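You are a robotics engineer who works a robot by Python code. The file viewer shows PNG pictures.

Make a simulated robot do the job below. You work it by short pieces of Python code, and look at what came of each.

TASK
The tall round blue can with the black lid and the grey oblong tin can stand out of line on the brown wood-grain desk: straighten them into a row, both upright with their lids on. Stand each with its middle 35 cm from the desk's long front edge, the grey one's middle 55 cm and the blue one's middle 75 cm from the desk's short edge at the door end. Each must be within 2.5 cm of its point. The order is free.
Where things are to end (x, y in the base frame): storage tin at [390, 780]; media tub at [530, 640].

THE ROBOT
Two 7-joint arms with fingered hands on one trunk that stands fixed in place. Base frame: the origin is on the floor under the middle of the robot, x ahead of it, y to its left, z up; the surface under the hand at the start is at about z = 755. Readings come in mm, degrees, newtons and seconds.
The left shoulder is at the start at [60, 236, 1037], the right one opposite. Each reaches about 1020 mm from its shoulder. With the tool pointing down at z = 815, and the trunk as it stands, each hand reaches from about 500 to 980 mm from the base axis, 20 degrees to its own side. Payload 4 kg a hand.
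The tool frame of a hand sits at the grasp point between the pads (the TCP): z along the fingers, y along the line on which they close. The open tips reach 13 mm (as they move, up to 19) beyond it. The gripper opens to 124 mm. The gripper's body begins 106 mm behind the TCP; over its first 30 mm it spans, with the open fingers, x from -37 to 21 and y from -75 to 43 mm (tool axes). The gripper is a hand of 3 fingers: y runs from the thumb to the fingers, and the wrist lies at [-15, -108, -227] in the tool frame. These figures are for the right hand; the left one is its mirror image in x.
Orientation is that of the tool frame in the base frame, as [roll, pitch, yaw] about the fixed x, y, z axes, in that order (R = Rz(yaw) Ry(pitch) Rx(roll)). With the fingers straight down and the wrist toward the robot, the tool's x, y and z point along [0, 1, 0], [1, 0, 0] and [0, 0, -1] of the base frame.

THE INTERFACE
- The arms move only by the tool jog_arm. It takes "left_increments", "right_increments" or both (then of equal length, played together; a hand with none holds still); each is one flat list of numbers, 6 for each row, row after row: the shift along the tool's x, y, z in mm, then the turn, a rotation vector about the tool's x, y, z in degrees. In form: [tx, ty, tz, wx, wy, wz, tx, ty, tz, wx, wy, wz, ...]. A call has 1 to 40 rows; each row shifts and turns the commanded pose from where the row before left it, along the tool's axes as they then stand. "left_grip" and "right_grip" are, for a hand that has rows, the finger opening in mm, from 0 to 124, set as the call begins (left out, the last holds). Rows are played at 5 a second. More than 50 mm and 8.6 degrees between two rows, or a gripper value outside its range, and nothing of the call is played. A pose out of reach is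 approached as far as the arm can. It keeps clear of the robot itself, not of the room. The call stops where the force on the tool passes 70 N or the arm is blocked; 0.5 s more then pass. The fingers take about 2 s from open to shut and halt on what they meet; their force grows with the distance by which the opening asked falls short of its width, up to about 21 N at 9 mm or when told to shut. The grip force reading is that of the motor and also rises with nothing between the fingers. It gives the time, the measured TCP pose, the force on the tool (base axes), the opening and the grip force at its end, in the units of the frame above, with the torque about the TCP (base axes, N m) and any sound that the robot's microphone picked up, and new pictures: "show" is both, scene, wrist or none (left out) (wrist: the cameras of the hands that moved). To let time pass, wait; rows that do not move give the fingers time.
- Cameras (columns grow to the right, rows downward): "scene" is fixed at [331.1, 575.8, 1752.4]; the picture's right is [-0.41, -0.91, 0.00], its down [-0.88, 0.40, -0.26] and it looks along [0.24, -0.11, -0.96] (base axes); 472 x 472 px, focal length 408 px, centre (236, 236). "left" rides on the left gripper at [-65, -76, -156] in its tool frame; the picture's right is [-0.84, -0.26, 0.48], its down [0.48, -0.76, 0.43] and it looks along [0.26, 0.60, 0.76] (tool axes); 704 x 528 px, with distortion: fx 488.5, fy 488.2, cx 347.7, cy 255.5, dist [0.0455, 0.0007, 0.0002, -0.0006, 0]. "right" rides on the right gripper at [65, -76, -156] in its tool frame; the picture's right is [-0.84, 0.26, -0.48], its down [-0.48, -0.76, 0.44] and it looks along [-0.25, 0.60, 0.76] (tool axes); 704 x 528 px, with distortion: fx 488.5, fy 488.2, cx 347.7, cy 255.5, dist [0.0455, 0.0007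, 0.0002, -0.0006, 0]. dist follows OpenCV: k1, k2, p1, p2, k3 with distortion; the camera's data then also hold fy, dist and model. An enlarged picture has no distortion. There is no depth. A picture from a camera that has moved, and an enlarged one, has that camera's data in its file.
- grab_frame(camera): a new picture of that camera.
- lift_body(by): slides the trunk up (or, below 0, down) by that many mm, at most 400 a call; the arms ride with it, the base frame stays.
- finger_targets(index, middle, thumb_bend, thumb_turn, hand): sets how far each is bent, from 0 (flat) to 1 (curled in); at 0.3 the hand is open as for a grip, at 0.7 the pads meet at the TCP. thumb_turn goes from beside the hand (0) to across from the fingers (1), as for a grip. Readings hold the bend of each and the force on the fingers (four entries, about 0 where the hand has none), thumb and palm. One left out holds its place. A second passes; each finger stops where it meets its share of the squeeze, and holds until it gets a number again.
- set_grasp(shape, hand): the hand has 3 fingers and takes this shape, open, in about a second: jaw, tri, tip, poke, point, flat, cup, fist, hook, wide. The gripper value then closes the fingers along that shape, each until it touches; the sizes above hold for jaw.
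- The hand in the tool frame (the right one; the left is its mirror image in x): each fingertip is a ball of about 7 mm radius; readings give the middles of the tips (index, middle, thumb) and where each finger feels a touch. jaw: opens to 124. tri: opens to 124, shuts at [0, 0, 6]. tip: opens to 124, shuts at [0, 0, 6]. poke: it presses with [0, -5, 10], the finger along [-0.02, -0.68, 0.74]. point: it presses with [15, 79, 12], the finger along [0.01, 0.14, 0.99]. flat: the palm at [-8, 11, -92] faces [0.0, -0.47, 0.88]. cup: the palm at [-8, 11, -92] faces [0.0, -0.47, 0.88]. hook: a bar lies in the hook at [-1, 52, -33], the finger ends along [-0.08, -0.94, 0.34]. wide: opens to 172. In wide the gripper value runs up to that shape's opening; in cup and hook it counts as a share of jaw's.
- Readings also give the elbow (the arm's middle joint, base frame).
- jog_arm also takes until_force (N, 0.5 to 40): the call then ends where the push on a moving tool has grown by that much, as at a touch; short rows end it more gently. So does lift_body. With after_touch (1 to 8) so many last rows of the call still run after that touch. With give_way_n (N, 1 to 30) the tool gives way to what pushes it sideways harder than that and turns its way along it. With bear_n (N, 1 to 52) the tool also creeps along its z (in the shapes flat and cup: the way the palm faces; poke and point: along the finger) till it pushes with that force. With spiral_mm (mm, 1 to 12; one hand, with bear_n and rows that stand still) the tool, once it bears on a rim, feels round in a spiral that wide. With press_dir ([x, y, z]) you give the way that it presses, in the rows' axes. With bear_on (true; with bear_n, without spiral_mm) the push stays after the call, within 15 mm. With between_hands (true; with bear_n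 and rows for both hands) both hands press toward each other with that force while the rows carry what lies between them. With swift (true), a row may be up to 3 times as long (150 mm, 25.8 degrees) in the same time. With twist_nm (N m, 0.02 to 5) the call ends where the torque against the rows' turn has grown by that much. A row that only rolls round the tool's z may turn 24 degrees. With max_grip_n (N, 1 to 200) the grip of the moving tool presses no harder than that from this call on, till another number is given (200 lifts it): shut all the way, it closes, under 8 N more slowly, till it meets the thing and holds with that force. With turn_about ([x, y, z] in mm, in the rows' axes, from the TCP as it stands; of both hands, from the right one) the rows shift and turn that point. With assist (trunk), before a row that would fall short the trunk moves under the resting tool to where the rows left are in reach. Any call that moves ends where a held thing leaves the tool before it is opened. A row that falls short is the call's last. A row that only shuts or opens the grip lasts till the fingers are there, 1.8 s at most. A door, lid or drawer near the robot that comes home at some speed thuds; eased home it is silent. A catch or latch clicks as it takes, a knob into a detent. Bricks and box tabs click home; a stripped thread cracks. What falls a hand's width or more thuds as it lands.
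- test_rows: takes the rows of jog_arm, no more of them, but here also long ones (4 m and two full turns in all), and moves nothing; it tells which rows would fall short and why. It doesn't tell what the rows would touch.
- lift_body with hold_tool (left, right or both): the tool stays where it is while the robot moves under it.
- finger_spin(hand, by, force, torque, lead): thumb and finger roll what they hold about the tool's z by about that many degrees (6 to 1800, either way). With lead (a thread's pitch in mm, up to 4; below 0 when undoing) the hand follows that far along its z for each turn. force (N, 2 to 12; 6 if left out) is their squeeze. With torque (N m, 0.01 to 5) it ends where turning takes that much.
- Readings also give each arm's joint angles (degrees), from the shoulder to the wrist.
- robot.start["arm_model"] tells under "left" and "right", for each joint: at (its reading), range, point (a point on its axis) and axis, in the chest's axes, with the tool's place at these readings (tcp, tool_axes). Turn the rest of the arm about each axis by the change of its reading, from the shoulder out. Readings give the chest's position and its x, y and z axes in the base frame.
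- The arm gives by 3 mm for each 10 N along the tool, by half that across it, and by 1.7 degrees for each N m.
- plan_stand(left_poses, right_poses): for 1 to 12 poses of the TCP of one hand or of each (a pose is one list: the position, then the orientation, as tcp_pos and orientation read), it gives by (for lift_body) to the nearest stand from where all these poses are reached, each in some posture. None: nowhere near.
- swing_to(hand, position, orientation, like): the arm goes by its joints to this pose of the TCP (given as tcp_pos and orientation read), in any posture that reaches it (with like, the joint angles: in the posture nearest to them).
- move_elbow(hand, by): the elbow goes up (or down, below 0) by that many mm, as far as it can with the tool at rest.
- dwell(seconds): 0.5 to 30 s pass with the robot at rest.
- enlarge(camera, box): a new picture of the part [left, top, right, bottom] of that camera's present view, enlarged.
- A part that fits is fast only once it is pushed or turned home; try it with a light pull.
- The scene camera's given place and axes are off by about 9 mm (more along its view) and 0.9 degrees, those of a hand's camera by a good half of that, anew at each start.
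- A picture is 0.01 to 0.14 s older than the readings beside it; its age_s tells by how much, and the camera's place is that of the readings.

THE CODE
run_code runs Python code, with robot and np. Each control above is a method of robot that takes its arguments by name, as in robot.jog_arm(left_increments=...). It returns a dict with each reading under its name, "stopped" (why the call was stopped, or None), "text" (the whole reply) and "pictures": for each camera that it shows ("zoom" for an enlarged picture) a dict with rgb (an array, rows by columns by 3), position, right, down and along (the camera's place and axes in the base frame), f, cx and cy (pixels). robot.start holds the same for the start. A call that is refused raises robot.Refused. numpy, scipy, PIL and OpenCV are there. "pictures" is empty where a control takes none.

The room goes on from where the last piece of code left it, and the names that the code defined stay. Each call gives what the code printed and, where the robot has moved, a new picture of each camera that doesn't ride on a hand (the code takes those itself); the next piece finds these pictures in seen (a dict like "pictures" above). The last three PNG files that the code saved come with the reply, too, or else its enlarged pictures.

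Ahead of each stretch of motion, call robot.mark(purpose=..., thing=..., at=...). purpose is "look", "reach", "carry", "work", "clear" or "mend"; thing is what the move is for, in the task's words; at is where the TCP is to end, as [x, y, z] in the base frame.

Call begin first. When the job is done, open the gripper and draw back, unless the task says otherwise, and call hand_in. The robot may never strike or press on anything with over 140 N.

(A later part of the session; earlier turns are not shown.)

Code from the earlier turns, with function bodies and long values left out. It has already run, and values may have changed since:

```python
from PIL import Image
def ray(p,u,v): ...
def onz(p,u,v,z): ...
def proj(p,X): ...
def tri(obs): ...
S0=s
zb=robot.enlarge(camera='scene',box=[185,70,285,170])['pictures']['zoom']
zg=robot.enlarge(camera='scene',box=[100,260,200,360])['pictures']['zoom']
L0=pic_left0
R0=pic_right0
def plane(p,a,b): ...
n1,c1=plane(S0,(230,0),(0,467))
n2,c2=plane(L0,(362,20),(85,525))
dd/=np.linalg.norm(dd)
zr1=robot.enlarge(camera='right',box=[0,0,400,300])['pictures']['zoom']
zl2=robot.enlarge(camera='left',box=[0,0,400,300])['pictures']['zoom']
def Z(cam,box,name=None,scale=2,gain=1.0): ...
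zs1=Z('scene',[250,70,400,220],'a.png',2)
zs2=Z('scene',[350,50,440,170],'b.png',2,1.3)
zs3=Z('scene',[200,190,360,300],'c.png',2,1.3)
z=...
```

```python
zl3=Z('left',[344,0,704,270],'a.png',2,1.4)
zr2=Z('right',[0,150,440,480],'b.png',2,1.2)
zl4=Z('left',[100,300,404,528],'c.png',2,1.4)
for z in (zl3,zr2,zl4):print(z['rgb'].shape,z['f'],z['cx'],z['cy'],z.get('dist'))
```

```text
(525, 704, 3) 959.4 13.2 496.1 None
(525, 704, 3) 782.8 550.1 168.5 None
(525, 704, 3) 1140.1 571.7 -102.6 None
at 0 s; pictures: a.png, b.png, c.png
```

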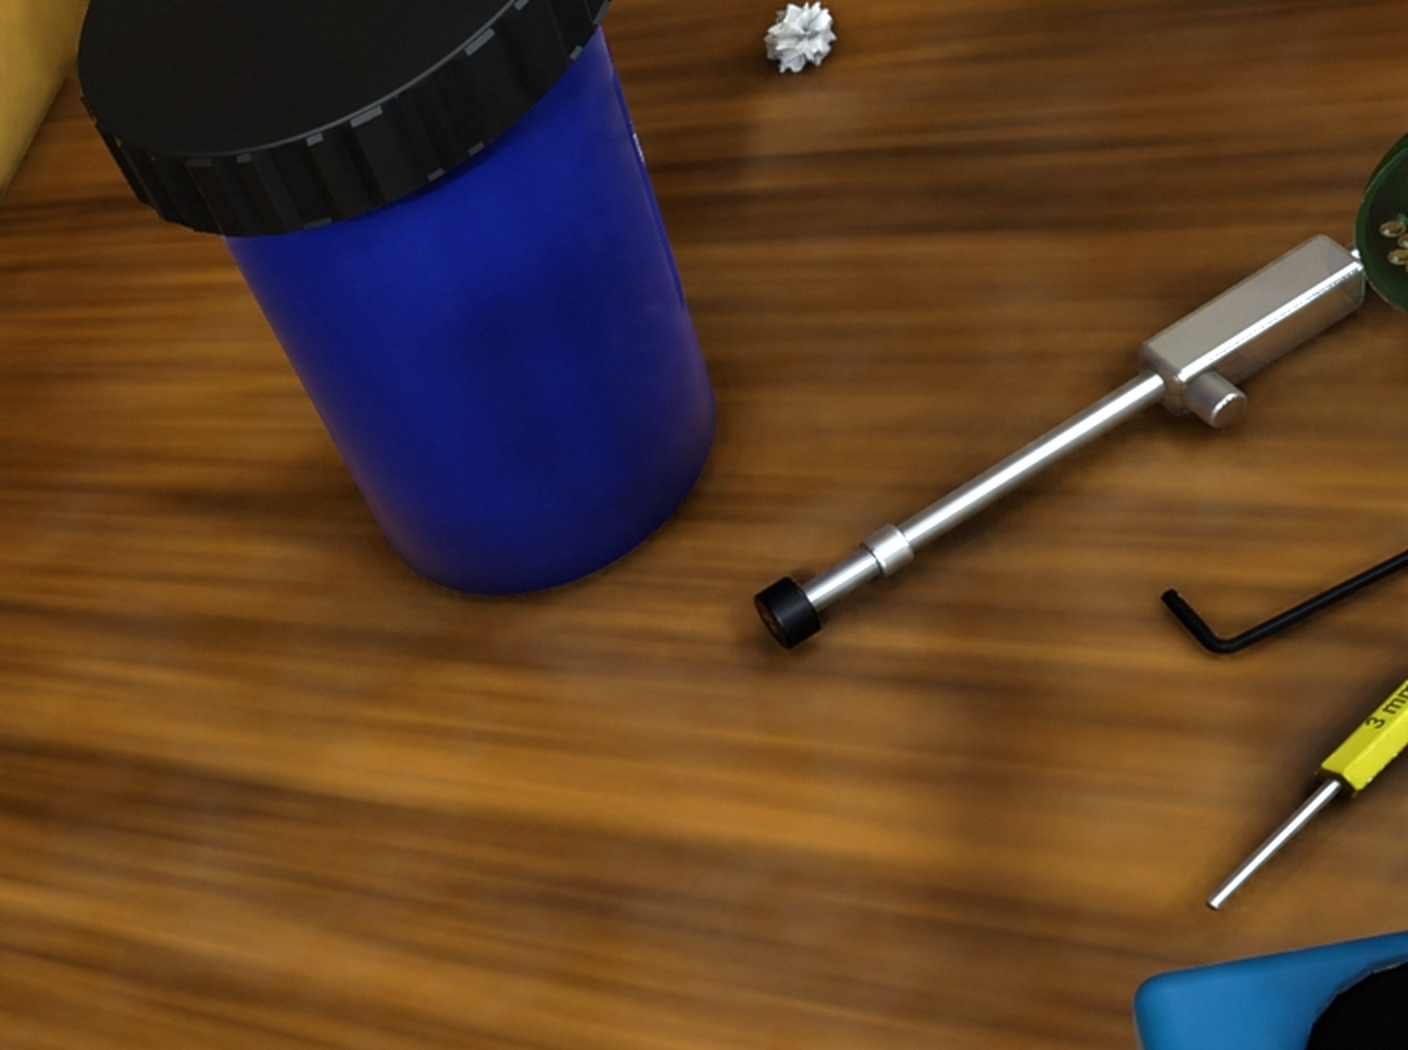

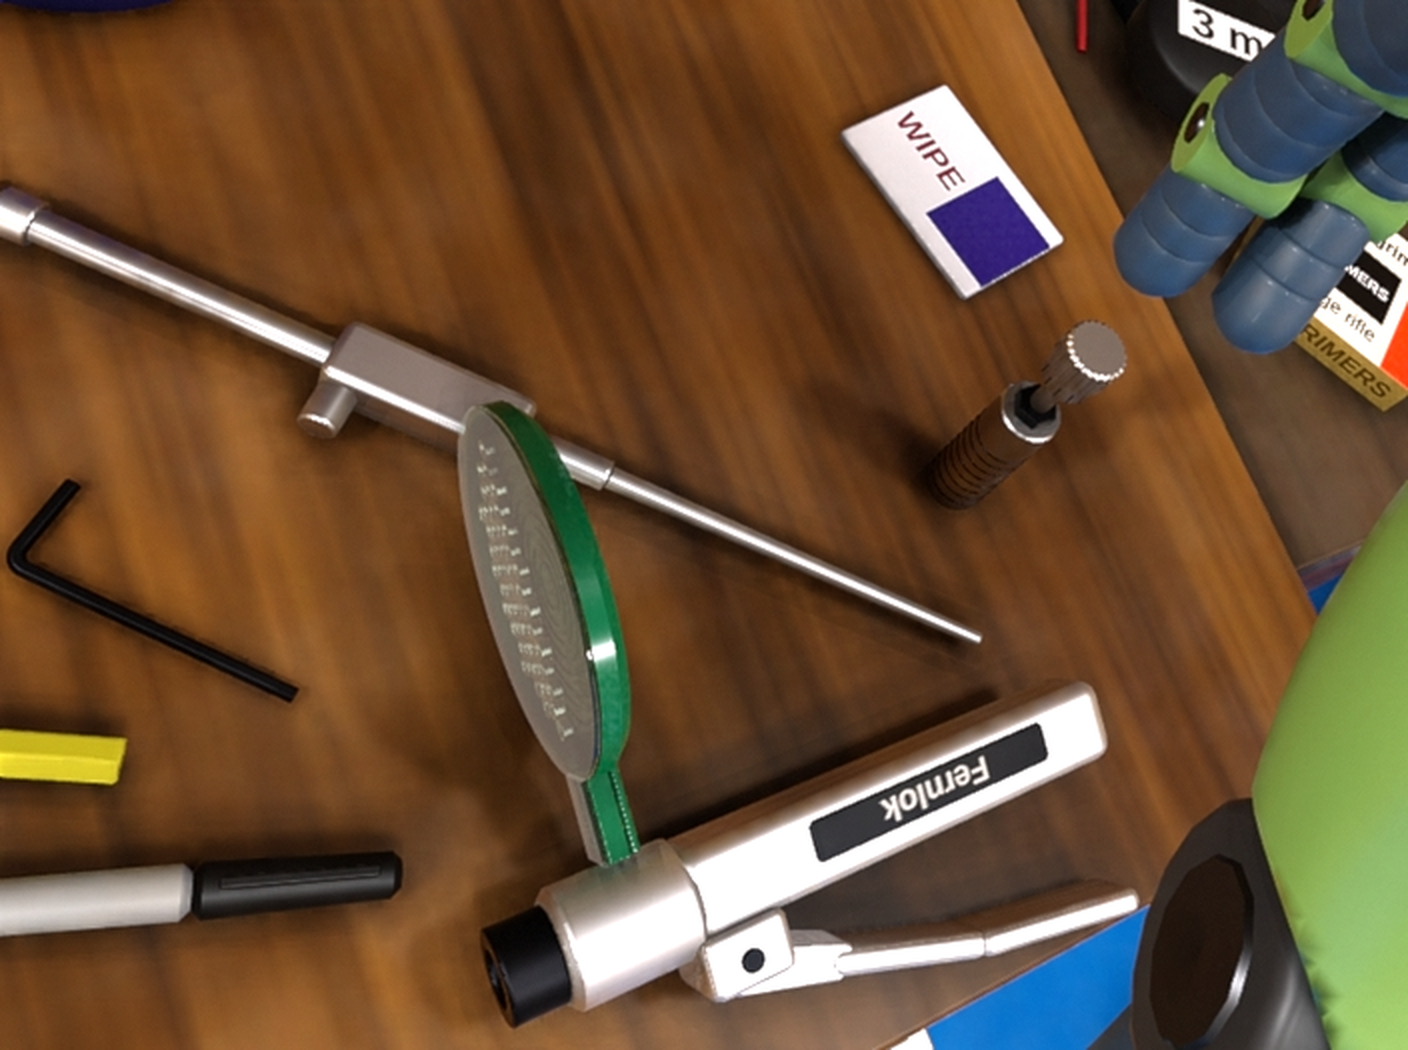

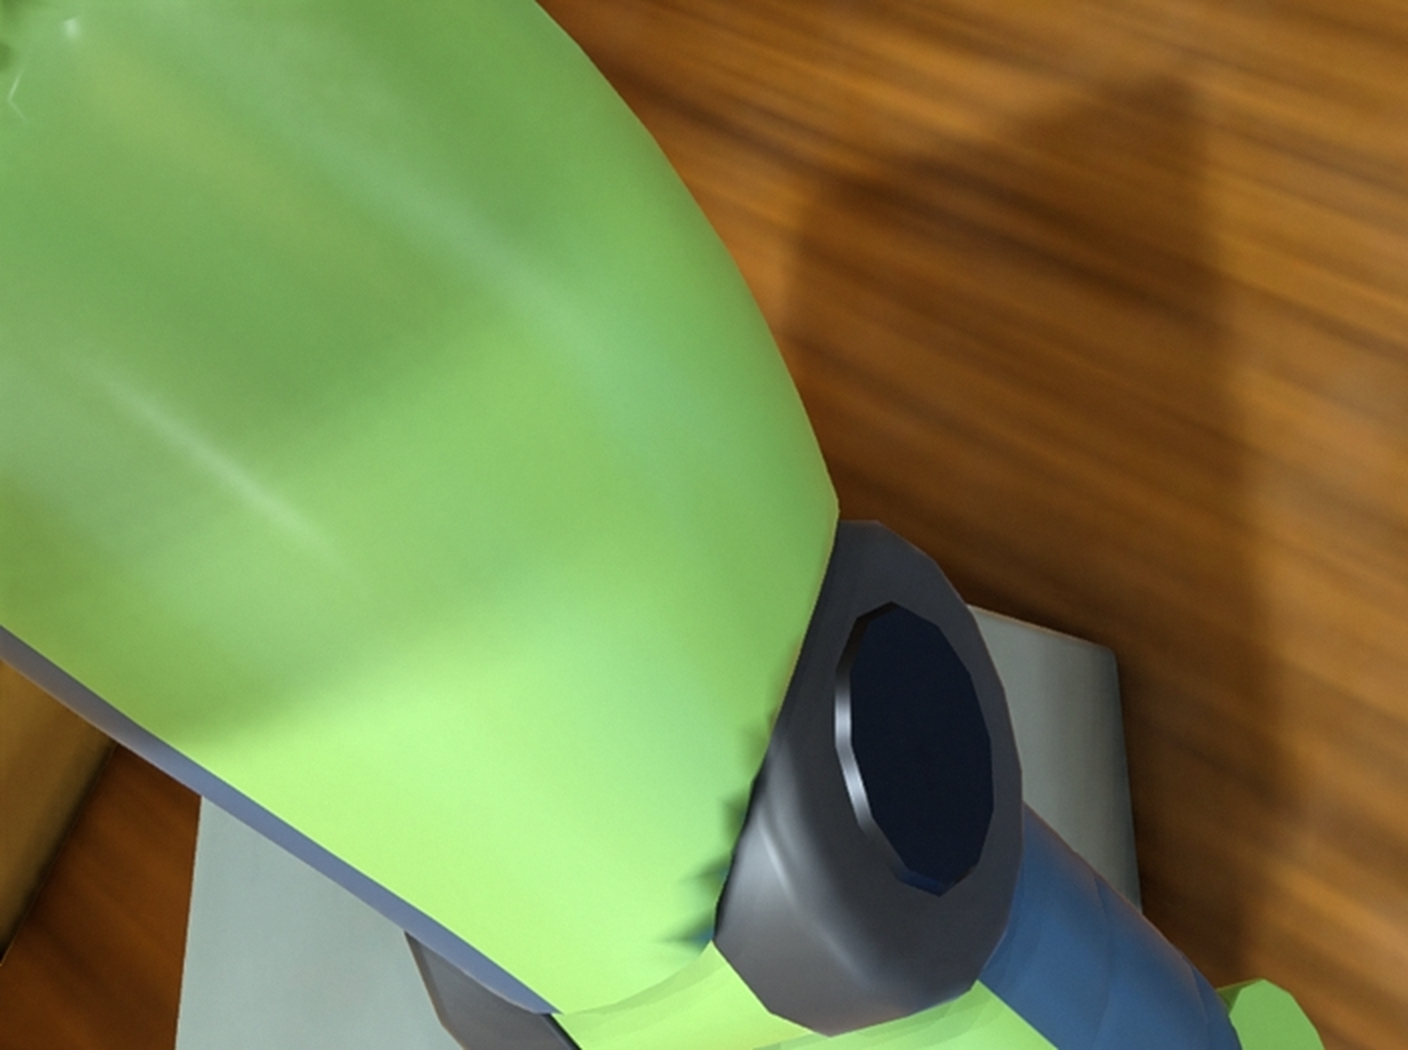

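```python
from scipy.spatial.transform import Rotation as Rot
from scipy.optimize import least_squares
def corr(p,c):
    q=dict(p);R=np.stack([p['right'],p['down'],p['along']],1)
    R2=R@Rot.from_rotvec(np.radians(c[3:])).as_matrix()
    q['position']=np.array(p['position'])+R@c[:3];q['right'],q['down'],q['along']=R2.T
    return q
def pose(r,h):
    return np.array(r[h+'_tcp_pos'],float),Rot.from_euler('xyz',r[h+'_orientation'],degrees=True).as_matrix()
st=robot.start
def tips(r,h):
    P,R=pose(r,h);return P+np.array(r[h+'_fingertips'])@R.T
h=lambda u,v:(u/2-.25,v/2-.25)
LM={
'ball':([('s',zs1,h(96,180)),('l',zl3,h(800,37)),('r',zr1,(366,213))],None),
'hs':([('s',zs1,h(273,684)),('l',zl3,h(1168,595)),('r',zr2,h(72,484))],2),
'hc':([('s',zs1,h(296,725)),('l',zl3,h(1222,647)),('r',zr2,h(16,562))],2),
'hl':([('s',zs1,h(440,672)),('r',zr2,h(295,695))],2),
're':([('s',zs1,h(62,646)),('l',zl3,h(788,612))],9),
'rc':([('s',zs1,h(123,616)),('l',zl3,h(888,550)),('r',zr2,h(15,215))],9),
'rk':([('s',zs1,h(317,569)),('l',zl3,h(1229,408)),('r',zr2,h(316,425))],None),
'rt':([('s',zs1,h(663,364)),('r',zr2,h(980,639))],None),
'sd':([('s',zs1,h(274,885)),('l',zl3,h(1213,906))],4),
'w1':([('s',zs1,h(309,97)),('r',zr2,h(946,86))],3),
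'w2':([('s',zs1,h(304,192)),('r',zr2,h(842,133))],3),
'w3':([('s',zs1,h(461,203)),('r',zr2,h(965,297))],3),
'w4':([('s',zs1,h(464,108)),('r',zr2,h(1062,238))],3),
'die':([('s',zs1,h(617,175)),('r',zr2,h(1096,349))],None),
'tin':([('s',zg,(349,113)),('l',zl4,h(1115,652))],1),
}
tr=tips(st,'right');tl=tips(st,'left')
KN=[('s',zs2,h(277,378),tr[0],2),('s',zs2,h(335,355),tr[1],2),('s',zs2,h(567,795),tr[2],3),('s',zs3,h(158,380),tl[1],3),
('l',zl2,(553,405),tl[0],1.5),('l',zl2,(499,437),tl[1],1.5),('r',zr2,h(1157,252),tr[0],1.5),('r',zr2,h(1257,308),tr[1],1.5)]
for c,p,uv,X,sg in KN: print(c,uv,proj(p,X)[0])
names=list(LM)
def perp(p,uv,X):
    o,d=ray(p,*uv);e=(X-o)-d*((X-o)@d);return e
def res(x):
    C=dict(s=x[0:6],l=x[6:12],r=x[12:18]);zt=x[18];out=[]
    out+=list(C['s']/np.array([5,5,8,.55,.55,.55]))+list(C['l']/np.array([3,3,4,.35,.35,.35]))+list(C['r']/np.array([3,3,4,.35,.35,.35]))+[(zt-755)/4]
    for i,n in enumerate(names):
        X=x[19+3*i:22+3*i];obs,hh=LM[n]
        for c,p,uv in obs: out+=list(perp(corr(p,C[c]),uv,X)/(2 if n=='tin' else .8))
        if hh is not None: out.append((X[2]-zt-hh)/1.5)
    for c,p,uv,X,sg in KN: out+=list(perp(corr(p,C[c]),uv,X)/sg)
    return np.array(out)
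x0=np.concatenate([np.zeros(18),[755]]+[onz(LM[n][0][0][1],*LM[n][0][0][2],760) for n in names])
sol=least_squares(res,x0);x=sol.x
np.set_printoptions(precision=2,suppress=True,linewidth=150)
print(sol.cost,x[:6],x[6:12],x[12:18],x[18])
for i,n in enumerate(names):print(n,x[19+3*i:22+3*i])
CAL=dict(s=x[0:6],l=x[6:12],r=x[12:18]);ZT=x[18]
Sc=corr(S0,CAL['s'])
for n,(u,v) in dict(corner=(1190/3,303/3),fe1=(1005/3,900/3),fe2=(845/3,1410/3),se=(665/3,142/3),wall1=(690/3,0),wall2=(0,1400/3)).items():
    X=onz(Sc,u,v,ZT);print(n,X,X[0]+X[1])
```

```text
s (138.25, 188.75) [117.40016052 143.34412062]
s (167.25, 177.25) [145.43253653 133.92779158]
s (283.25, 397.25) [264.97771065 348.20427939]
s (78.75, 189.75) [ 60.30388803 158.05504298]
l (553, 405) [585.98538218 399.41101724]
l (499, 437) [535.07971501 433.50749001]
r (578.25, 125.75) [576.04971056 127.9676958 ]
r (628.25, 153.75) [622.60946171 159.84964388]
12.991567312840559 [-5.44 -4.22 -1.91  1.09 -0.36 -0.29] [ 6.26 -1.32 -0.06 -0.06  0.56 -0.04] [-0.58  1.22  1.17  0.19 -0.18  0.31] 754.423851328352
ball [940.53 226.71 760.13]
hs [689.16 261.69 756.59]
hc [668.39 260.93 756.42]
hl [665.69 194.42 756.31]
re [738.51 337.18 763.4 ]
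rc [740.05 307.81 763.79]
rk [725.35 223.75 764.73]
rt [754.89  40.47 761.67]
sd [607.51 301.61 758.44]
w1 [942.54 118.17 756.66]
w2 [898.96 142.58 757.03]
w3 [864.47  82.23 757.73]
w4 [907.92  58.28 757.7 ]
die [801.2   64.2  850.47]
tin [555.88 655.35 755.51]
corner [ 785.04 -110.74  754.42] 674.2933183766631
fe1 [359.24 310.01 754.42] 669.250045448924
fe2 [ 78.06 589.74 754.42] 667.7969339190076
se [1154.97  268.01  754.42] 1422.9836741465824
wall1 [1305.66  175.05  754.42] 1480.710354335817
wall2 [ 334.21 1153.07  754.42] 1487.2825527934144
at 0 s; pictures: none, as the robot has not moved
```

```python
zbc=corr(zb,CAL['s']);zgc=corr(zg,CAL['s']);zl3c=corr(zl3,CAL['l']);zr1c=corr(zr1,CAL['r']);zl4c=corr(zl4,CAL['l'])
top=[(zbc,(92,165)),(zbc,(365,165)),(zbc,(225,44)),(zbc,(228,280)),(zbc,(130,245)),(zbc,(330,243)),(zl3c,h(79,60)),(zl3c,h(250,152)),(zl3c,h(370,106)),(zl3c,h(480,33))]
lidbot=[(zbc,(228,309)),(zl3c,h(300,230)),(zl3c,h(440,180)),(zl3c,h(560,75))]
bot=[(zbc,(229,438)),(zbc,(170,416)),(zbc,(295,413)),(zl3c,h(500,595)),(zl3c,h(620,560)),(zl3c,h(700,478)),(zl3c,h(420,572)),(zr1c,(50,267)),(zr1c,(120,247))]
sil=[(zbc,(132,285)),(zbc,(139,355)),(zbc,(330,280)),(zbc,(325,350)),(zl3c,h(228,240)),(zl3c,h(375,515)),(zl3c,h(603,35)),(zl3c,h(708,370)),(zr1c,(174,10)),(zr1c,(158,160))]
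def rb(x):
    c=x[:2];H,rl,r0,rb_,hl=x[2:];o=[]
    for p,uv in top:o.append(np.linalg.norm(onz(p,*uv,ZT+H)[:2]-c)-rl)
    for p,uv in lidbot:o.append(np.linalg.norm(onz(p,*uv,ZT+H-hl)[:2]-c)-rl-1)
    for p,uv in bot:o.append(np.linalg.norm(onz(p,*uv,ZT+2)[:2]-c)-r0)
    for p,uv in sil:
        O,d=ray(p,*uv);d2=d[:2]/np.linalg.norm(d[:2]);e=c-O[:2];o.append(abs(e[0]*d2[1]-e[1]*d2[0])-rb_)
    return np.array(o)
sb=least_squares(rb,[830,370,190,62,50,52,25]);print(sb.x,sb.fun)
tc=[(61,98),(303,39),(371,383),(120,448)]
for H in (120,140,160,180,200):
    P=np.array([onz(zgc,*uv,ZT+H) for uv in tc])
    print(H,P[:,:2].round(0).tolist(),P.mean(0),[np.linalg.norm(P[i]-P[i-1]).round(1) for i in range(4)])
b1=onz(zgc,349,112,ZT);b2=onz(zgc,405,390,ZT);print(b1,b2,np.linalg.norm(b1-b2),np.degrees(np.arctan2(*(b1-b2)[1::-1])))
print(onz(zgc,215,437,ZT))
# far top edge in left cam vs scene
def pl(p,a,b):return plane(p,a,b)
n1,c1=plane(zgc,(62,105),(118,440));n2,c2=plane(zl4c,h(202,797),h(176,1048))
for xx in (430,500,550):print(np.linalg.solve(np.array([n1,n2,[1,0,0]]),[c1,c2,xx]))
```

```text
[843.6  365.35 193.19  65.93  52.08  53.15  24.48] [-0.2   0.18 -0.26 -0.45 -0.05  0.81  0.29  1.1  -0.44 -0.59 -0.27  0.23  1.17 -1.5   0.39  0.16 -0.4   0.02  0.45  0.29 -0.19 -0.29 -0.42 -0.38
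  0.06  0.23  0.37 -0.45 -0.14 -1.14 -0.08  0.43  1.1 ]
120 [[590.0, 765.0], [571.0, 653.0], [413.0, 681.0], [432.0, 792.0]] [501.53 723.   874.42] [np.float64(160.3), np.float64(114.1), np.float64(160.0), np.float64(112.8)]
140 [[584.0, 761.0], [565.0, 651.0], [411.0, 679.0], [430.0, 788.0]] [497.78 719.74 894.42] [np.float64(156.6), np.float64(111.5), np.float64(156.3), np.float64(110.2)]
160 [[579.0, 757.0], [560.0, 650.0], [410.0, 677.0], [428.0, 783.0]] [494.04 716.47 914.42] [np.float64(153.0), np.float64(108.9), np.float64(152.7), np.float64(107.7)]
180 [[573.0, 753.0], [555.0, 648.0], [408.0, 674.0], [426.0, 778.0]] [490.29 713.21 934.42] [np.float64(149.3), np.float64(106.3), np.float64(149.1), np.float64(105.1)]
200 [[567.0, 748.0], [549.0, 646.0], [406.0, 672.0], [424.0, 773.0]] [486.55 709.95 954.42] [np.float64(145.7), np.float64(103.7), np.float64(145.4), np.float64(102.6)]
[556.28 654.94 754.42] [413.49 680.79 754.42] 145.1109770689815 -10.259393344708682
[430.92 776.24 754.42]
[430.   783.18 912.57]
[500.   771.05 912.56]
[550.   762.38 912.55]
at 0 s; pictures: none, as the robot has not moved
```

```python
zs3c=corr(zs3,CAL['s']);zs2c=corr(zs2,CAL['s']);zs1c=corr(zs1,CAL['s']);L0c=corr(L0,CAL['l']);R0c=corr(R0,CAL['r']);zr2c=corr(zr2,CAL['r'])
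print('press top corner',tri([(zs3c,*h(583,397)),(L0c,639,254)]))
print('press top corner2',tri([(zs3c,*h(597,505)),(L0c,657,333)]))
print('base corner',tri([(zs3c,*h(430,497)),(L0c,597,345)]))
for z in (900,940,980,1020):
    print(z,[onz(zs3c,*h(*uv),z)[:2].round() for uv in [(583,397),(597,505),(840,490),(778,357),(857,355),(860,425),(873,293),(667,443)]])
print('base',[onz(zs3c,*h(*uv),765)[:2].round() for uv in [(430,497),(818,668),(640,683)]])
P,R=pose(st,'right')
for n,a,b in [('DIP',(270,331),(378,187)),('PIP',(314,271),(417,146)),('thumbMCP',(571,583),(378,450))]:
    X,e=tri([(zs2c,*h(*a)),(R0c,*b)]);print(n,(X-P)@R,e)
# points of the scene view on tool x planes
for n,a,xx in [('thumb IP',(558,713),10),('thumb tip',(567,795),0),('thumb in',(543,760),0),('thumb in2',(553,650),0),('thenar',(540,480),0),('thenar2',(560,400),0),('web',(585,360),0),('palm',(520,335),8),('palm2',(470,290),8),('MCP',(465,232),12),('prox in',(400,288),10),('prox in2',(345,295),10)]:
    o,d=ray(zs2c,*h(*a));o=(o-P)@R;d=d@R;print(n,o+d*(xx-o[0])/d[0])
print('tray',tri([(zs1c,*h(530,482)),(zr2c,*h(600,652))]))
zt2=Z('scene',[150,315,195,360],'a.png',2,1.4)
zt3=Z('scene',[145,262,190,307],'b.png',2,1.4)
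```

```text
press top corner (array([501.73, 374.63, 981.13]), [np.float64(0.5595773066381874), np.float64(0.5595773066381114)])
press top corner2 (array([463.7 , 390.49, 992.42]), [np.float64(1.4123744292352332), np.float64(1.4123744292351639)])
base corner (array([534.18, 396.16, 769.39]), [np.float64(0.6134926742352658), np.float64(0.6134926742352604)])
900 [array([519., 353.]), array([480., 366.]), array([449., 282.]), array([504., 279.]), array([492., 252.]), array([468., 264.]), array([511., 235.]), array([491., 332.])]
940 [array([511., 363.]), array([473., 376.]), array([444., 296.]), array([496., 293.]), array([485., 267.]), array([462., 279.]), array([503., 251.]), array([483., 344.])]
980 [array([502., 374.]), array([467., 386.]), array([438., 310.]), array([488., 307.]), array([478., 283.]), array([456., 293.]), array([495., 267.]), array([476., 355.])]
1020 [array([494., 384.]), array([460., 396.]), array([433., 324.]), array([480., 321.]), array([470., 298.]), array([449., 308.]), array([487., 283.]), array([469., 367.])]
base [array([535., 396.]), array([403., 280.]), array([427., 350.])]
DIP [ 17.8   69.92 -20.57] [np.float64(0.047940286598461), np.float64(0.04794028659828323)]
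PIP [ 19.39  64.63 -52.14] [np.float64(0.24024899017343113), np.float64(0.2402489901732907)]
thumbMCP [ 20.99 -46.9  -74.34] [np.float64(0.15396447492707263), np.float64(0.15396447492707294)]
thumb IP [ 10.   -59.54 -25.88]
thumb tip [  0.   -70.81   5.08]
thumb in [  0.   -59.29   5.86]
thumb in2 [  0.   -42.56 -22.74]
thenar [  0.   -11.87 -54.86]
thenar2 [  0.    -4.15 -77.43]
web [  0.    -3.87 -92.73]
palm [  8.     9.86 -89.35]
palm2 [  8.    28.64 -83.01]
MCP [ 12.    35.33 -98.58]
prox in [ 10.    45.58 -63.98]
prox in2 [ 10.    59.62 -43.85]
tray (array([700.5 , 139.78, 801.83]), [np.float64(10.13989398512793), np.float64(10.139893985128081)])
at 0 s; pictures: a.png, b.png
```

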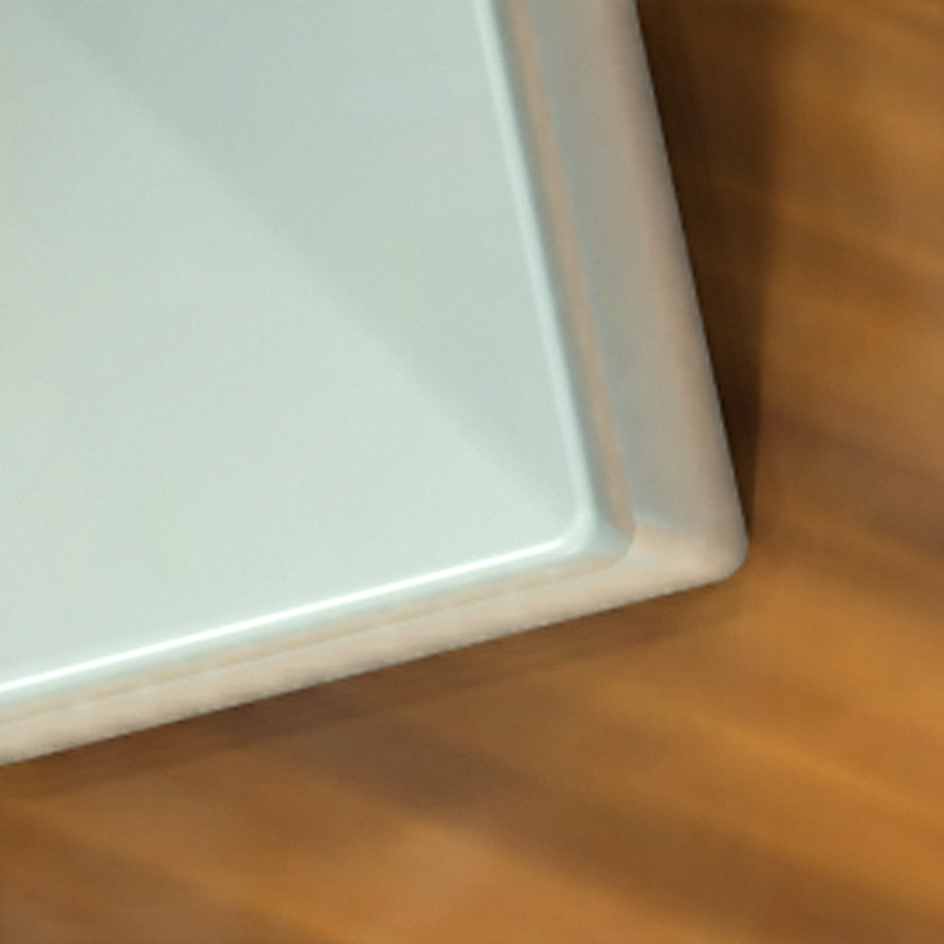

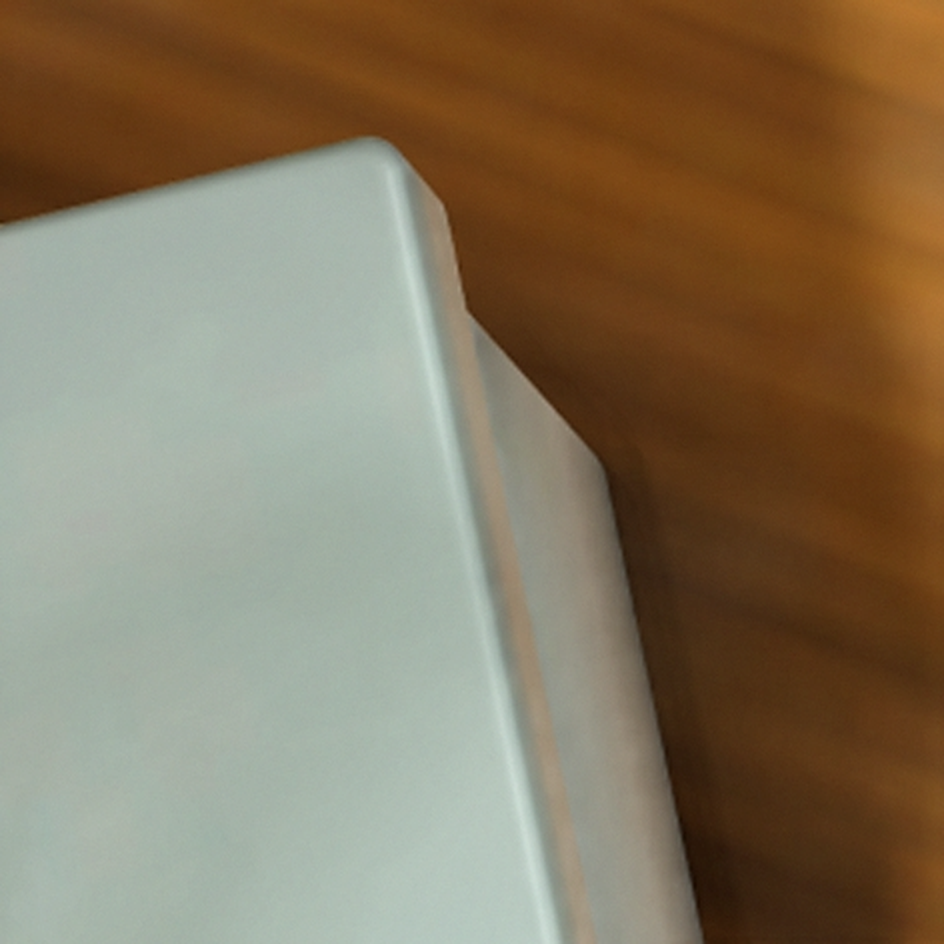

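```python
from scipy.spatial.transform import Slerp
from scipy.interpolate import PchipInterpolator, CubicSpline
AM=st['arm_model']['left'];CH=np.array(st['chest position']);CA=np.array(st['chest axes']).T
q0=np.array(AM['at']);RNG=np.array(AM['range'])
def fk(q):
    R=np.eye(3);t=np.zeros(3);pts=[];axs=[]
    for i in range(7):
        p=np.array(AM['point'][i]);a=np.array(AM['axis'][i])
        pts.append(R@p+t);axs.append(R@a)
        Ri=Rot.from_rotvec(a*np.radians(q[i]-q0[i])).as_matrix()
        t=t+R@(p-Ri@p);R=R@Ri
    P=R@np.array(AM['tcp'])+t;T=R@np.array(AM['tool_axes']).T
    return CH+CA@P,CA@T,CH+np.array(pts)@CA.T,np.array(axs)@CA.T
def ik(P,R,q):
    q=np.array(q,float)
    for _ in range(60):
        p,r,pts,axs=fk(q);e=np.r_[(P-p)/300,Rot.from_matrix(R@r.T).as_rotvec()]
        if np.linalg.norm(e)<1e-4:break
        J=np.vstack([np.cross(axs,p-pts).T/300,axs.T])
        q+=np.degrees(J.T@np.linalg.solve(J@J.T+1e-4*np.eye(6),e))*.7
    return q
def side(az,tilt):
    a,t=np.radians([az,tilt]);z=np.array([np.cos(a)*np.cos(t),np.sin(a)*np.cos(t),-np.sin(t)]);y=np.array([-np.sin(a),np.cos(a),0])
    return np.stack([np.cross(y,z),y,z],1)
def U(a):return np.array([np.cos(np.radians(a)),np.sin(np.radians(a)),0])
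def handsph(w):
    k=(w-124)/2
    S=[]
    for xx in (-10,10):S+=[(xx,69+k,3,8),(xx,70+.8*k,-20,10),(xx,65+.45*k,-52,12),(xx,50+.2*k,-75,13),(xx,35,-98,16)]
    S+=[(0,-69-k,2,8),(-3,-61-.7*k,-30,11),(-5,-54-.5*k,-52,12),(-8,-47-.3*k,-74,15),(-3,-33,-92,24),(0,10,-112,28),(5,-20,-125,32),(12,-45,-145,42),(14,-75,-185,42),(-65,-76,-165,26),(-40,-65,-155,16)]
    return np.array(S,float)
def boxd(X,c,az,hx,hy,z0,z1):
    d=X-np.r_[c,0];l=np.stack([abs(d@U(az))-hx,abs(d@U(az+90))-hy,np.maximum(z0-X[:,2],X[:,2]-z1)],1)
    return np.linalg.norm(np.maximum(l,0),axis=1)+np.minimum(l.max(1),0)
def cyld(X,c,r,z0,z1):
    l=np.stack([np.linalg.norm(X[:,:2]-c,axis=1)-r,np.maximum(z0-X[:,2],X[:,2]-z1)],1)
    return np.linalg.norm(np.maximum(l,0),axis=1)+np.minimum(l.max(1),0)
def obst(X,tin,can):
    o={}
    o['press']=np.minimum.reduce([boxd(X,[468,345],68,48,26,755,995),boxd(X,[465,303],68,20,20,755,1025),cyld(X,[492,272],25,900,1040),boxd(X,[468,338],68,80,42,755,772)])
    if tin is not None:
        o['tin']=boxd(X,tin[:2],tin[2],73.5,51,755,890);o['tinlid']=boxd(X,tin[:2],tin[2],77,54.5,888,915)
    if can is not None:
        o['can']=cyld(X,can,53,755,923);o['canlid']=cyld(X,can,67,922,948)
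    d=(X[:,0]+X[:,1]-672)/2**.5
    o['desk']=np.where(d>-50,X[:,2]-755,999);o['wall']=680-d
    o['shelf']=np.maximum(1170-X[:,2],(166+408*(1752-X[:,2])/997-d)*.92)
    o['rhand']=np.linalg.norm(X-np.array([600,120,1120]),axis=1)-130
    return o
def check(path,q,w,tin,can,verbose=True):
    best={};Q=[]
    for i,(P,R) in enumerate(path):
        q=ik(P,R,q);Q.append(q);_,_,pts,_=fk(q);S=handsph(w)
        X=P+S[:,:3]@R.T;r=S[:,3]
        arm=np.array([pts[3]+(pts[5]-pts[3])*f for f in np.linspace(0,1,12)]+[pts[1]+(pts[3]-pts[1])*f for f in np.linspace(0,1,6)])
        X=np.vstack([X,arm]);r=np.r_[r,[48]*12,[55]*6]
        for k,v in obst(X,tin,can).items():
            v=v-r;j=v.argmin()
            if k not in best or v[j]<best[k][0]:best[k]=(round(float(v[j])),i,int(j))
    Q=np.array(Q)
    if verbose:print(best,'\n q',Q[-1].round(),'lim',np.minimum(Q-RNG[:,0],RNG[:,1]-Q).min(0).round(),'elbow',fk(Q[-1])[2][3].round())
    return Q[-1]
def mkpath(keys,mm=32,deg=6.5,nmin=3):
    Ps=np.array([k[0] for k in keys],float);Rs=Rot.from_matrix(np.array([k[1] for k in keys]))
    seg=[max(np.linalg.norm(Ps[i+1]-Ps[i])/mm,np.degrees((Rs[i].inv()*Rs[i+1]).magnitude())/deg,1e-3) for i in range(len(keys)-1)]
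    s=np.r_[0,np.cumsum(seg)];f=PchipInterpolator(s,Ps) if len(keys)>2 else (lambda t:Ps[0]+(Ps[1]-Ps[0])*t/s[-1]);sl=Slerp(s,Rs)
    n=max(nmin,int(np.ceil(s[-1]))+2);v=np.ones(n)
    if n>=5:v[0]=v[-1]=.33;v[1]=v[-2]=.7
    elif n>=3:v[0]=v[-1]=.5
    t=np.minimum(np.cumsum(v)/v.sum()*s[-1],s[-1])
    return [(np.array(f(u)),sl(u).as_matrix()) for u in t]
def rows(P,R,path):
    out=[]
    for p,r in path:
        out+=list(R.T@(p-P))+list(np.degrees(Rot.from_matrix(R.T@r).as_rotvec()));P,R=p,r
    return [float(round(v,3)) for v in out]
P0,R0_=pose(st,'left')
tin0=np.array([494,716.5,-10.2]);tin1=np.array([390,780,45.]);can0=np.array([843.6,365.4]);can1=np.array([530,640.])
TT=20
Rg=side(tin0[2]+7,TT);G=np.r_[tin0[:2],755+80]-52*U(tin0[2])
pre=G-60*U(tin0[2])+[0,0,22]
mid=Slerp([0,1],Rot.from_matrix([R0_,Rg]))
p1=mkpath([(P0,R0_),(np.array([395,665,990.]),mid(.6).as_matrix()),(pre+[-8,-2,30],mid(.97).as_matrix()),(pre,Rg)])
q=check(p1,q0,145,tin0,can0);print(len(p1))
p2=mkpath([(pre,Rg),(G,Rg)]);q=check(p2,q,145,tin0,can0)
Rg1=side(52,TT);G1=np.r_[tin1[:2],755+80]-52*U(45)
p3=mkpath([(G,Rg),(G1,Rg1)]);q=check(p3,q,105,None,can0)
B1=G1-45*U(45)+[0,0,25]
p4=mkpath([(G1,Rg1),(B1,Rg1)]);q=check(p4,q,140,tin1,can0)
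TB=22;AZ=-48
Rc=side(AZ,TB);GC=np.r_[can0,755+98]+5*U(AZ);prec=GC-105*U(AZ)+[0,0,35]
p5=mkpath([(B1,Rg1),(np.array([340,680,965.]),side(38,TB)),(np.array([520,620,990.]),side(-5,TB)),(np.array([700,510,935.]),side(-42,TB)),(prec,Rc)]);q=check(p5,q,150,tin1,can0);print(len(p5))
p6=mkpath([(prec,Rc),(GC,Rc)]);q=check(p6,q,150,tin1,can0)
AZ1=22;Rc1=side(AZ1,TB);GC1=np.r_[can1,755+98]+5*U(AZ1)
p7=mkpath([(GC,Rc),(GC+[-8,8,30],Rc),(np.array([730,520,890.]),side(-38,TB)),(np.array([610,620,890.]),side(-8,TB)),(GC1+[0,0,20],Rc1),(GC1,Rc1)]);q=check(p7,q,106,tin1,None)
p8=mkpath([(GC1,Rc1),(GC1-90*U(AZ1)+[0,0,35],Rc1)]);q=check(p8,q,135,tin1,can1)
keysall=[p1[len(p1)//3],p1[2*len(p1)//3],p1[-1],p2[-1],p3[-1],p4[-1],p5[len(p5)//3],p5[2*len(p5)//3],p5[-1],p6[-1],p7[len(p7)//2],p7[-1],p8[-1]]
r=robot.test_rows(left_increments=rows(P0,R0_,keysall));print(r['text'])
```

```text
{'press': (137, 0, 0), 'tin': (31, 18, 10), 'tinlid': (28, 14, 5), 'can': (298, 0, 0), 'canlid': (274, 0, 0), 'desk': (84, 18, 5), 'wall': (292, 18, 0), 'shelf': (101, 6, 7), 'rhand': (244, 0, 2)} 
 q [ 41.  35. -43. 124. 141.  78. -83.] lim [88. 74. 94. 22. 23. 37. 79.] elbow [ 231.  515. 1265.]
19
{'press': (220, 3, 10), 'tin': (9, 3, 11), 'tinlid': (23, 3, 12), 'can': (430, 3, 10), 'canlid': (425, 3, 10), 'desk': (62, 3, 5), 'wall': (257, 3, 0), 'shelf': (224, 3, 38), 'rhand': (320, 3, 36)} 
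 q [ 37.  38. -39. 121. 149.  75. -85.] lim [ 89.  80. 105.  24.  15.  38.  87.] elbow [ 262.  508. 1249.]
{'press': (137, 10, 29), 'can': (443, 0, 10), 'canlid': (437, 0, 10), 'desk': (62, 10, 5), 'wall': (275, 0, 0), 'shelf': (224, 0, 38), 'rhand': (282, 10, 37)} 
 q [ 24.  38. -31. 131. 224.  71. -99.] lim [ 93.  80. 108.  14. -60.  40.  73.] elbow [ 298.  457. 1269.]
{'press': (139, 0, 29), 'tin': (8, 0, 11), 'tinlid': (24, 0, 12), 'can': (460, 0, 31), 'canlid': (446, 0, 30), 'desk': (66, 0, 5), 'wall': (368, 0, 10), 'shelf': (227, 0, 38), 'rhand': (284, 0, 37)} 
 q [ 22.  33. -32. 140. 222.  75. -97.] lim [105.  81. 115.   7. -59.  40.  73.] elbow [ 277.  449. 1296.]
{'press': (66, 22, 29), 'tin': (28, 0, 10), 'tinlid': (22, 1, 0), 'can': (63, 22, 0), 'canlid': (55, 22, 0), 'desk': (99, 0, 5), 'wall': (204, 22, 6), 'shelf': (112, 19, 19), 'rhand': (210, 22, 26)} 
 q [ 18.  43. -19.  95. 126.  47. -79.] lim [108.  75. 110.  -2. -57.  41.  55.] elbow [ 341.  425. 1249.]
23
{'press': (15, 5, 28), 'tin': (211, 0, 32), 'tinlid': (201, 0, 31), 'can': (8, 5, 12), 'canlid': (13, 5, 14), 'desk': (80, 5, 5), 'wall': (204, 0, 6), 'shelf': (137, 0, 19), 'rhand': (138, 5, 26)} 
 q [ 12.  53. -17.  87. 137.  42. -84.] lim [112.  65. 128.  52.  27.  69.  88.] elbow [ 389.  385. 1208.]
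{'press': (21, 0, 28), 'tin': (60, 16, 7), 'tinlid': (57, 16, 7), 'desk': (80, 18, 5), 'wall': (201, 7, 1), 'shelf': (132, 8, 19), 'rhand': (139, 0, 26)} 
 q [  13.   37.  -30.  129.  207.   67. -106.] lim [107.  67. 116.  17. -43.  48.  65.] elbow [ 315.  411. 1289.]
{'press': (63, 0, 32), 'tin': (27, 5, 6), 'tinlid': (23, 5, 2), 'can': (7, 0, 11), 'canlid': (15, 0, 14), 'desk': (82, 0, 5), 'wall': (287, 0, 0), 'shelf': (232, 0, 19), 'rhand': (231, 0, 26)} 
 q [  12.   27.  -32.  144.  201.   74. -104.] lim [116.  82. 115.   3. -42.  41.  67.] elbow [ 264.  413. 1331.]
every row is in reach
left fingertips at the last pose, as now bent (base frame): [[433.0, 674.0, 895.0], [427.0, 672.0, 880.0], [479.0, 544.0, 889.0]]
at 0 s; pictures: scene
```

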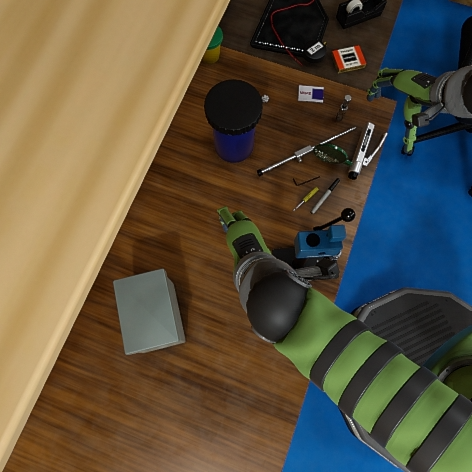

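```python
def swivel(P,R,q,steps=range(-8,9)):
    q=ik(P,R,q);out=[]
    for sgn in (-1,1):
        qq=q.copy();prev=None
        for k in range(40):
            p,r,pts,axs=fk(qq);J=np.vstack([np.cross(axs,p-pts).T/300,axs.T]);n=np.linalg.svd(J)[2][-1]
            if prev is None:n=n*sgn*np.sign(n[2])
            elif n@prev<0:n=-n
            prev=n;qq=ik(P,R,qq+n*3)
            if k%5==4:out.append((sgn*(k+1),qq.copy()))
    out.append((0,q));return [o[1] for o in sorted(out,key=lambda o:o[0])]
def armclr(q,tin,can):
    _,_,pts,_=fk(q);arm=np.array([pts[3]+(pts[5]-pts[3])*f for f in np.linspace(0,1,12)])
    return {k:int(v.min()-45) for k,v in obst(arm,tin,can).items() if k in('press','desk','tinlid','shelf')}
for name,P,R,qs in [('tin pre',pre,Rg,[41,35,-43,124,-39,-78,97]),('tin end',G1,Rg1,[24,38,-31,131,44,-71,81]),('can',GC,side(-58,25),[12,53,-17,87,-43,-42,96]),('can end',GC1,side(22,25),[13,37,-30,129,27,-67,74])]:
    print(name)
    for q in swivel(P,R,qs)[2:-2]:print('  ',q.round(),fk(q)[2][3].round(),armclr(q,tin1,None))
```

```text
tin pre
   [  18.   78.  -88.  124.  -14. -101.  142.] [ 419.  409. 1057.] {'press': 30, 'tinlid': 137, 'desk': 120, 'shelf': 267}
   [ 18.  70. -82. 124. -20. -99. 133.] [ 403.  428. 1107.] {'press': 84, 'tinlid': 138, 'desk': 120, 'shelf': 247}
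   [ 20.  61. -76. 124. -25. -95. 125.] [ 378.  447. 1154.] {'press': 139, 'tinlid': 139, 'desk': 120, 'shelf': 233}
   [ 23.  53. -69. 124. -30. -91. 117.] [ 345.  467. 1194.] {'press': 188, 'tinlid': 139, 'desk': 120, 'shelf': 226}
   [ 28.  46. -62. 124. -34. -87. 109.] [ 308.  485. 1226.] {'press': 231, 'tinlid': 139, 'desk': 120, 'shelf': 226}
   [ 34.  40. -53. 124. -37. -82. 103.] [ 269.  502. 1250.] {'press': 264, 'tinlid': 139, 'desk': 120, 'shelf': 232}
   [ 41.  35. -43. 124. -39. -78.  97.] [ 231.  515. 1265.] {'press': 289, 'tinlid': 139, 'desk': 120, 'shelf': 242}
   [ 49.  31. -33. 124. -41. -74.  93.] [ 197.  526. 1274.] {'press': 308, 'tinlid': 139, 'desk': 120, 'shelf': 254}
   [ 58.  29. -22. 124. -42. -71.  89.] [ 167.  535. 1279.] {'press': 321, 'tinlid': 139, 'desk': 120, 'shelf': 266}
   [ 67.  28. -11. 124. -43. -67.  85.] [ 138.  543. 1280.] {'press': 331, 'tinlid': 139, 'desk': 120, 'shelf': 279}
   [ 76.  27.  -1. 124. -43. -64.  81.] [ 111.  549. 1279.] {'press': 338, 'tinlid': 139, 'desk': 120, 'shelf': 293}
   [ 85.  28.  10. 124. -44. -61.  77.] [  84.  555. 1276.] {'press': 342, 'tinlid': 139, 'desk': 120, 'shelf': 308}
   [ 94.  29.  21. 124. -44. -58.  74.] [  56.  560. 1270.] {'press': 342, 'tinlid': 139, 'desk': 120, 'shelf': 325}
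tin end
   [ -8.  75. -75. 131.  35. -39. 126.] [ 448.  251. 1131.] {'press': 12, 'tinlid': 150, 'desk': 98, 'shelf': 324}
   [ -6.  68. -70. 131.  39. -44. 116.] [ 434.  282. 1168.] {'press': 42, 'tinlid': 150, 'desk': 98, 'shelf': 298}
   [ -3.  60. -65. 131.  42. -49. 107.] [ 414.  318. 1202.] {'press': 70, 'tinlid': 150, 'desk': 98, 'shelf': 275}
   [  2.  53. -58. 131.  44. -55.  99.] [ 388.  356. 1230.] {'press': 91, 'tinlid': 150, 'desk': 98, 'shelf': 257}
   [  8.  47. -50. 131.  44. -61.  93.] [ 358.  393. 1251.] {'press': 111, 'tinlid': 150, 'desk': 98, 'shelf': 244}
   [ 16.  41. -41. 131.  44. -66.  86.] [ 328.  427. 1263.] {'press': 127, 'tinlid': 150, 'desk': 98, 'shelf': 238}
   [ 24.  38. -31. 131.  44. -71.  81.] [ 299.  456. 1269.] {'press': 139, 'tinlid': 150, 'desk': 98, 'shelf': 235}
   [ 33.  35. -21. 131.  43. -75.  77.] [ 271.  482. 1270.] {'press': 145, 'tinlid': 150, 'desk': 98, 'shelf': 236}
   [ 42.  34. -10. 131.  41. -79.  72.] [ 244.  505. 1267.] {'press': 145, 'tinlid': 150, 'desk': 98, 'shelf': 240}
   [ 51.  33.  -0. 131.  40. -83.  68.] [ 218.  526. 1261.] {'press': 145, 'tinlid': 150, 'desk': 98, 'shelf': 245}
   [ 60.  34.  10. 131.  38. -86.  64.] [ 192.  545. 1253.] {'press': 145, 'tinlid': 150, 'desk': 98, 'shelf': 253}
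   [ 69.  35.  21. 131.  37. -89.  59.] [ 165.  563. 1240.] {'press': 145, 'tinlid': 150, 'desk': 98, 'shelf': 263}
   [ 78.  38.  31. 131.  34. -93.  55.] [ 136.  581. 1224.] {'press': 145, 'tinlid': 150, 'desk': 98, 'shelf': 277}
can
   [-12.  80. -76.  79. -35. -72. 139.] [ 453.  212. 1106.] {'press': -25, 'tinlid': 289, 'desk': 135, 'shelf': 161}
   [-10.  74. -67.  79. -41. -67. 133.] [ 447.  239. 1136.] {'press': -2, 'tinlid': 289, 'desk': 135, 'shelf': 157}
   [ -7.  68. -57.  79. -46. -62. 127.] [ 438.  269. 1161.] {'press': 14, 'tinlid': 289, 'desk': 135, 'shelf': 152}
   [ -2.  63. -48.  79. -52. -57. 122.] [ 427.  302. 1179.] {'press': 20, 'tinlid': 289, 'desk': 135, 'shelf': 149}
   [  3.  59. -37.  79. -56. -52. 117.] [ 415.  336. 1190.] {'press': 28, 'tinlid': 285, 'desk': 135, 'shelf': 145}
   [  9.  56. -26.  79. -61. -46. 113.] [ 402.  368. 1195.] {'press': 36, 'tinlid': 278, 'desk': 135, 'shelf': 143}
   [ 15.  54. -16.  79. -65. -41. 109.] [ 388.  400. 1194.] {'press': 44, 'tinlid': 269, 'desk': 135, 'shelf': 142}
   [ 22.  53.  -5.  79. -69. -36. 105.] [ 374.  430. 1189.] {'press': 50, 'tinlid': 257, 'desk': 135, 'shelf': 143}
   [ 29.  53.   7.  79. -72. -30. 101.] [ 361.  458. 1178.] {'press': 56, 'tinlid': 243, 'desk': 135, 'shelf': 145}
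   [ 35.  54.  18.  79. -76. -25.  98.] [ 347.  484. 1162.] {'press': 60, 'tinlid': 226, 'desk': 135, 'shelf': 148}
   [ 42.  56.  28.  79. -80. -19.  94.] [ 333.  508. 1142.] {'press': 64, 'tinlid': 206, 'desk': 135, 'shelf': 148}
   [ 48.  60.  39.  79. -83. -13.  91.] [ 320.  529. 1116.] {'press': 68, 'tinlid': 184, 'desk': 135, 'shelf': 149}
   [ 53.  64.  49.  79. -88.  -6.  88.] [ 307.  546. 1085.] {'press': 72, 'tinlid': 160, 'desk': 135, 'shelf': 152}
can end
   [-20.  71. -76. 129.  15. -45. 124.] [ 428.  189. 1185.] {'press': 11, 'tinlid': 180, 'desk': 135, 'shelf': 305}
   [-18.  63. -71. 129.  19. -47. 113.] [ 415.  223. 1219.] {'press': 24, 'tinlid': 180, 'desk': 135, 'shelf': 305}
   [-14.  56. -64. 129.  22. -50. 103.] [ 397.  261. 1249.] {'press': 35, 'tinlid': 180, 'desk': 135, 'shelf': 305}
   [-10.  49. -57. 129.  25. -54.  93.] [ 376.  300. 1272.] {'press': 45, 'tinlid': 180, 'desk': 135, 'shelf': 285}
   [ -4.  43. -49. 129.  26. -57.  85.] [ 353.  340. 1287.] {'press': 52, 'tinlid': 180, 'desk': 135, 'shelf': 269}
   [  4.  39. -40. 129.  27. -60.  77.] [ 330.  376. 1295.] {'press': 59, 'tinlid': 180, 'desk': 135, 'shelf': 257}
   [ 12.  35. -30. 129.  28. -63.  71.] [ 308.  408. 1298.] {'press': 59, 'tinlid': 180, 'desk': 135, 'shelf': 249}
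   [ 21.  33. -20. 129.  28. -66.  65.] [ 287.  437. 1296.] {'press': 59, 'tinlid': 180, 'desk': 135, 'shelf': 245}
   [ 30.  32.  -9. 129.  28. -68.  60.] [ 267.  463. 1292.] {'press': 59, 'tinlid': 180, 'desk': 135, 'shelf': 243}
   [ 39.  31.   1. 129.  27. -71.  56.] [ 248.  487. 1284.] {'press': 59, 'tinlid': 180, 'desk': 135, 'shelf': 243}
   [ 48.  32.  12. 129.  27. -73.  51.] [ 228.  509. 1274.] {'press': 59, 'tinlid': 180, 'desk': 135, 'shelf': 244}
   [ 57.  33.  22. 129.  26. -75.  46.] [ 208.  532. 1260.] {'press': 59, 'tinlid': 178, 'desk': 135, 'shelf': 248}
   [ 66.  36.  32. 129.  25. -78.  40.] [ 186.  555. 1242.] {'press': 59, 'tinlid': 176, 'desk': 135, 'shelf': 255}
at 0 s; pictures: none, as the robot has not moved
```

```python
def checkq(qa,qb,w,tin,can,n=21):
    best={}
    for i,f in enumerate(np.linspace(0,1,n)):
        q=qa+(qb-qa)*f;P,R,pts,_=fk(q);S=handsph(w);X=P+S[:,:3]@R.T;r=S[:,3]
        arm=np.array([pts[3]+(pts[5]-pts[3])*f for f in np.linspace(0,1,12)]);X=np.vstack([X,arm]);r=np.r_[r,[48]*12]
        if i%2==0:print(P.round(),R[:,2].round(2))
        for k,v in obst(X,tin,can).items():
            v=v-r;j=v.argmin()
            if k not in best or v[j]<best[k][0]:best[k]=(round(float(v[j])),i,int(j))
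    print(best)
for back,up in ((60,22),(85,35),(110,50)):
    pre=G-back*U(tin0[2])+[0,0,up]
    qb=ik(pre,Rg,[58,29,-22,124,-42,-71,89]);print(back,qb.round(),fk(qb)[2][3].round());checkq(q0,qb,172,tin0,can0)
```

```text
60 [ 58.  29. -22. 124. -42. -71.  89.] [ 167.  535. 1279.]
[ 473.  501. 1070.] [ 0.  0. -1.]
[ 481.  550. 1032.] [ 0.03 -0.01 -1.  ]
[484. 597. 998.] [ 0.09 -0.01 -1.  ]
[482. 640. 967.] [ 0.18  0.01 -0.98]
[477. 678. 940.] [ 0.28  0.02 -0.96]
[469. 708. 917.] [ 0.4   0.04 -0.92]
[458. 730. 897.] [ 0.52  0.05 -0.85]
[445. 743. 881.] [ 0.65  0.04 -0.76]
[428. 748. 869.] [ 0.76  0.02 -0.65]
[408. 745. 861.] [ 0.86 -0.01 -0.51]
[384. 736. 857.] [ 0.94 -0.05 -0.34]
{'press': (135, 0, 0), 'tin': (1, 14, 11), 'tinlid': (-7, 13, 12), 'can': (282, 0, 0), 'canlid': (258, 0, 0), 'desk': (84, 20, 5), 'wall': (221, 12, 0), 'shelf': (81, 4, 8), 'rhand': (232, 0, 2)}
85 [ 60.  27. -24. 124. -46. -71.  90.] [ 153.  531. 1289.]
[ 473.  501. 1070.] [ 0.  0. -1.]
[ 478.  553. 1033.] [ 0.03 -0.   -1.  ]
[478. 603. 999.] [ 0.09  0.   -1.  ]
[474. 648. 970.] [ 0.18  0.02 -0.98]
[466. 687. 944.] [ 0.28  0.04 -0.96]
[455. 718. 922.] [ 0.4   0.06 -0.92]
[441. 740. 904.] [ 0.52  0.07 -0.85]
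[425. 752. 889.] [ 0.64  0.06 -0.76]
[407. 756. 879.] [ 0.76  0.03 -0.65]
[385. 751. 872.] [ 0.86 -0.01 -0.51]
[359. 741. 870.] [ 0.94 -0.05 -0.34]
{'press': (135, 0, 0), 'tin': (8, 14, 10), 'tinlid': (1, 12, 11), 'can': (282, 0, 0), 'canlid': (258, 0, 0), 'desk': (94, 16, 10), 'wall': (227, 12, 0), 'shelf': (81, 4, 8), 'rhand': (232, 0, 2)}
110 [ 62.  25. -25. 125. -49. -71.  93.] [ 140.  526. 1300.]
[ 473.  501. 1070.] [ 0.  0. -1.]
[ 476.  557. 1033.] [ 0.03  0.   -1.  ]
[ 473.  609. 1001.] [ 0.09  0.01 -1.  ]
[465. 657. 973.] [ 0.18  0.03 -0.98]
[454. 697. 949.] [ 0.28  0.06 -0.96]
[440. 728. 929.] [ 0.4   0.08 -0.91]
[424. 750. 912.] [ 0.52  0.09 -0.85]
[406. 762. 900.] [ 0.64  0.08 -0.76]
[385. 764. 890.] [ 0.76  0.04 -0.65]
[362. 758. 885.] [ 0.86 -0.   -0.51]
[335. 745. 885.] [ 0.94 -0.05 -0.34]
{'press': (135, 0, 0), 'tin': (15, 12, 10), 'tinlid': (10, 12, 10), 'can': (282, 0, 0), 'canlid': (258, 0, 0), 'desk': (105, 16, 10), 'wall': (231, 11, 0), 'shelf': (80, 4, 8), 'rhand': (232, 0, 2)}
at 0 s; pictures: none, as the robot has not moved
```

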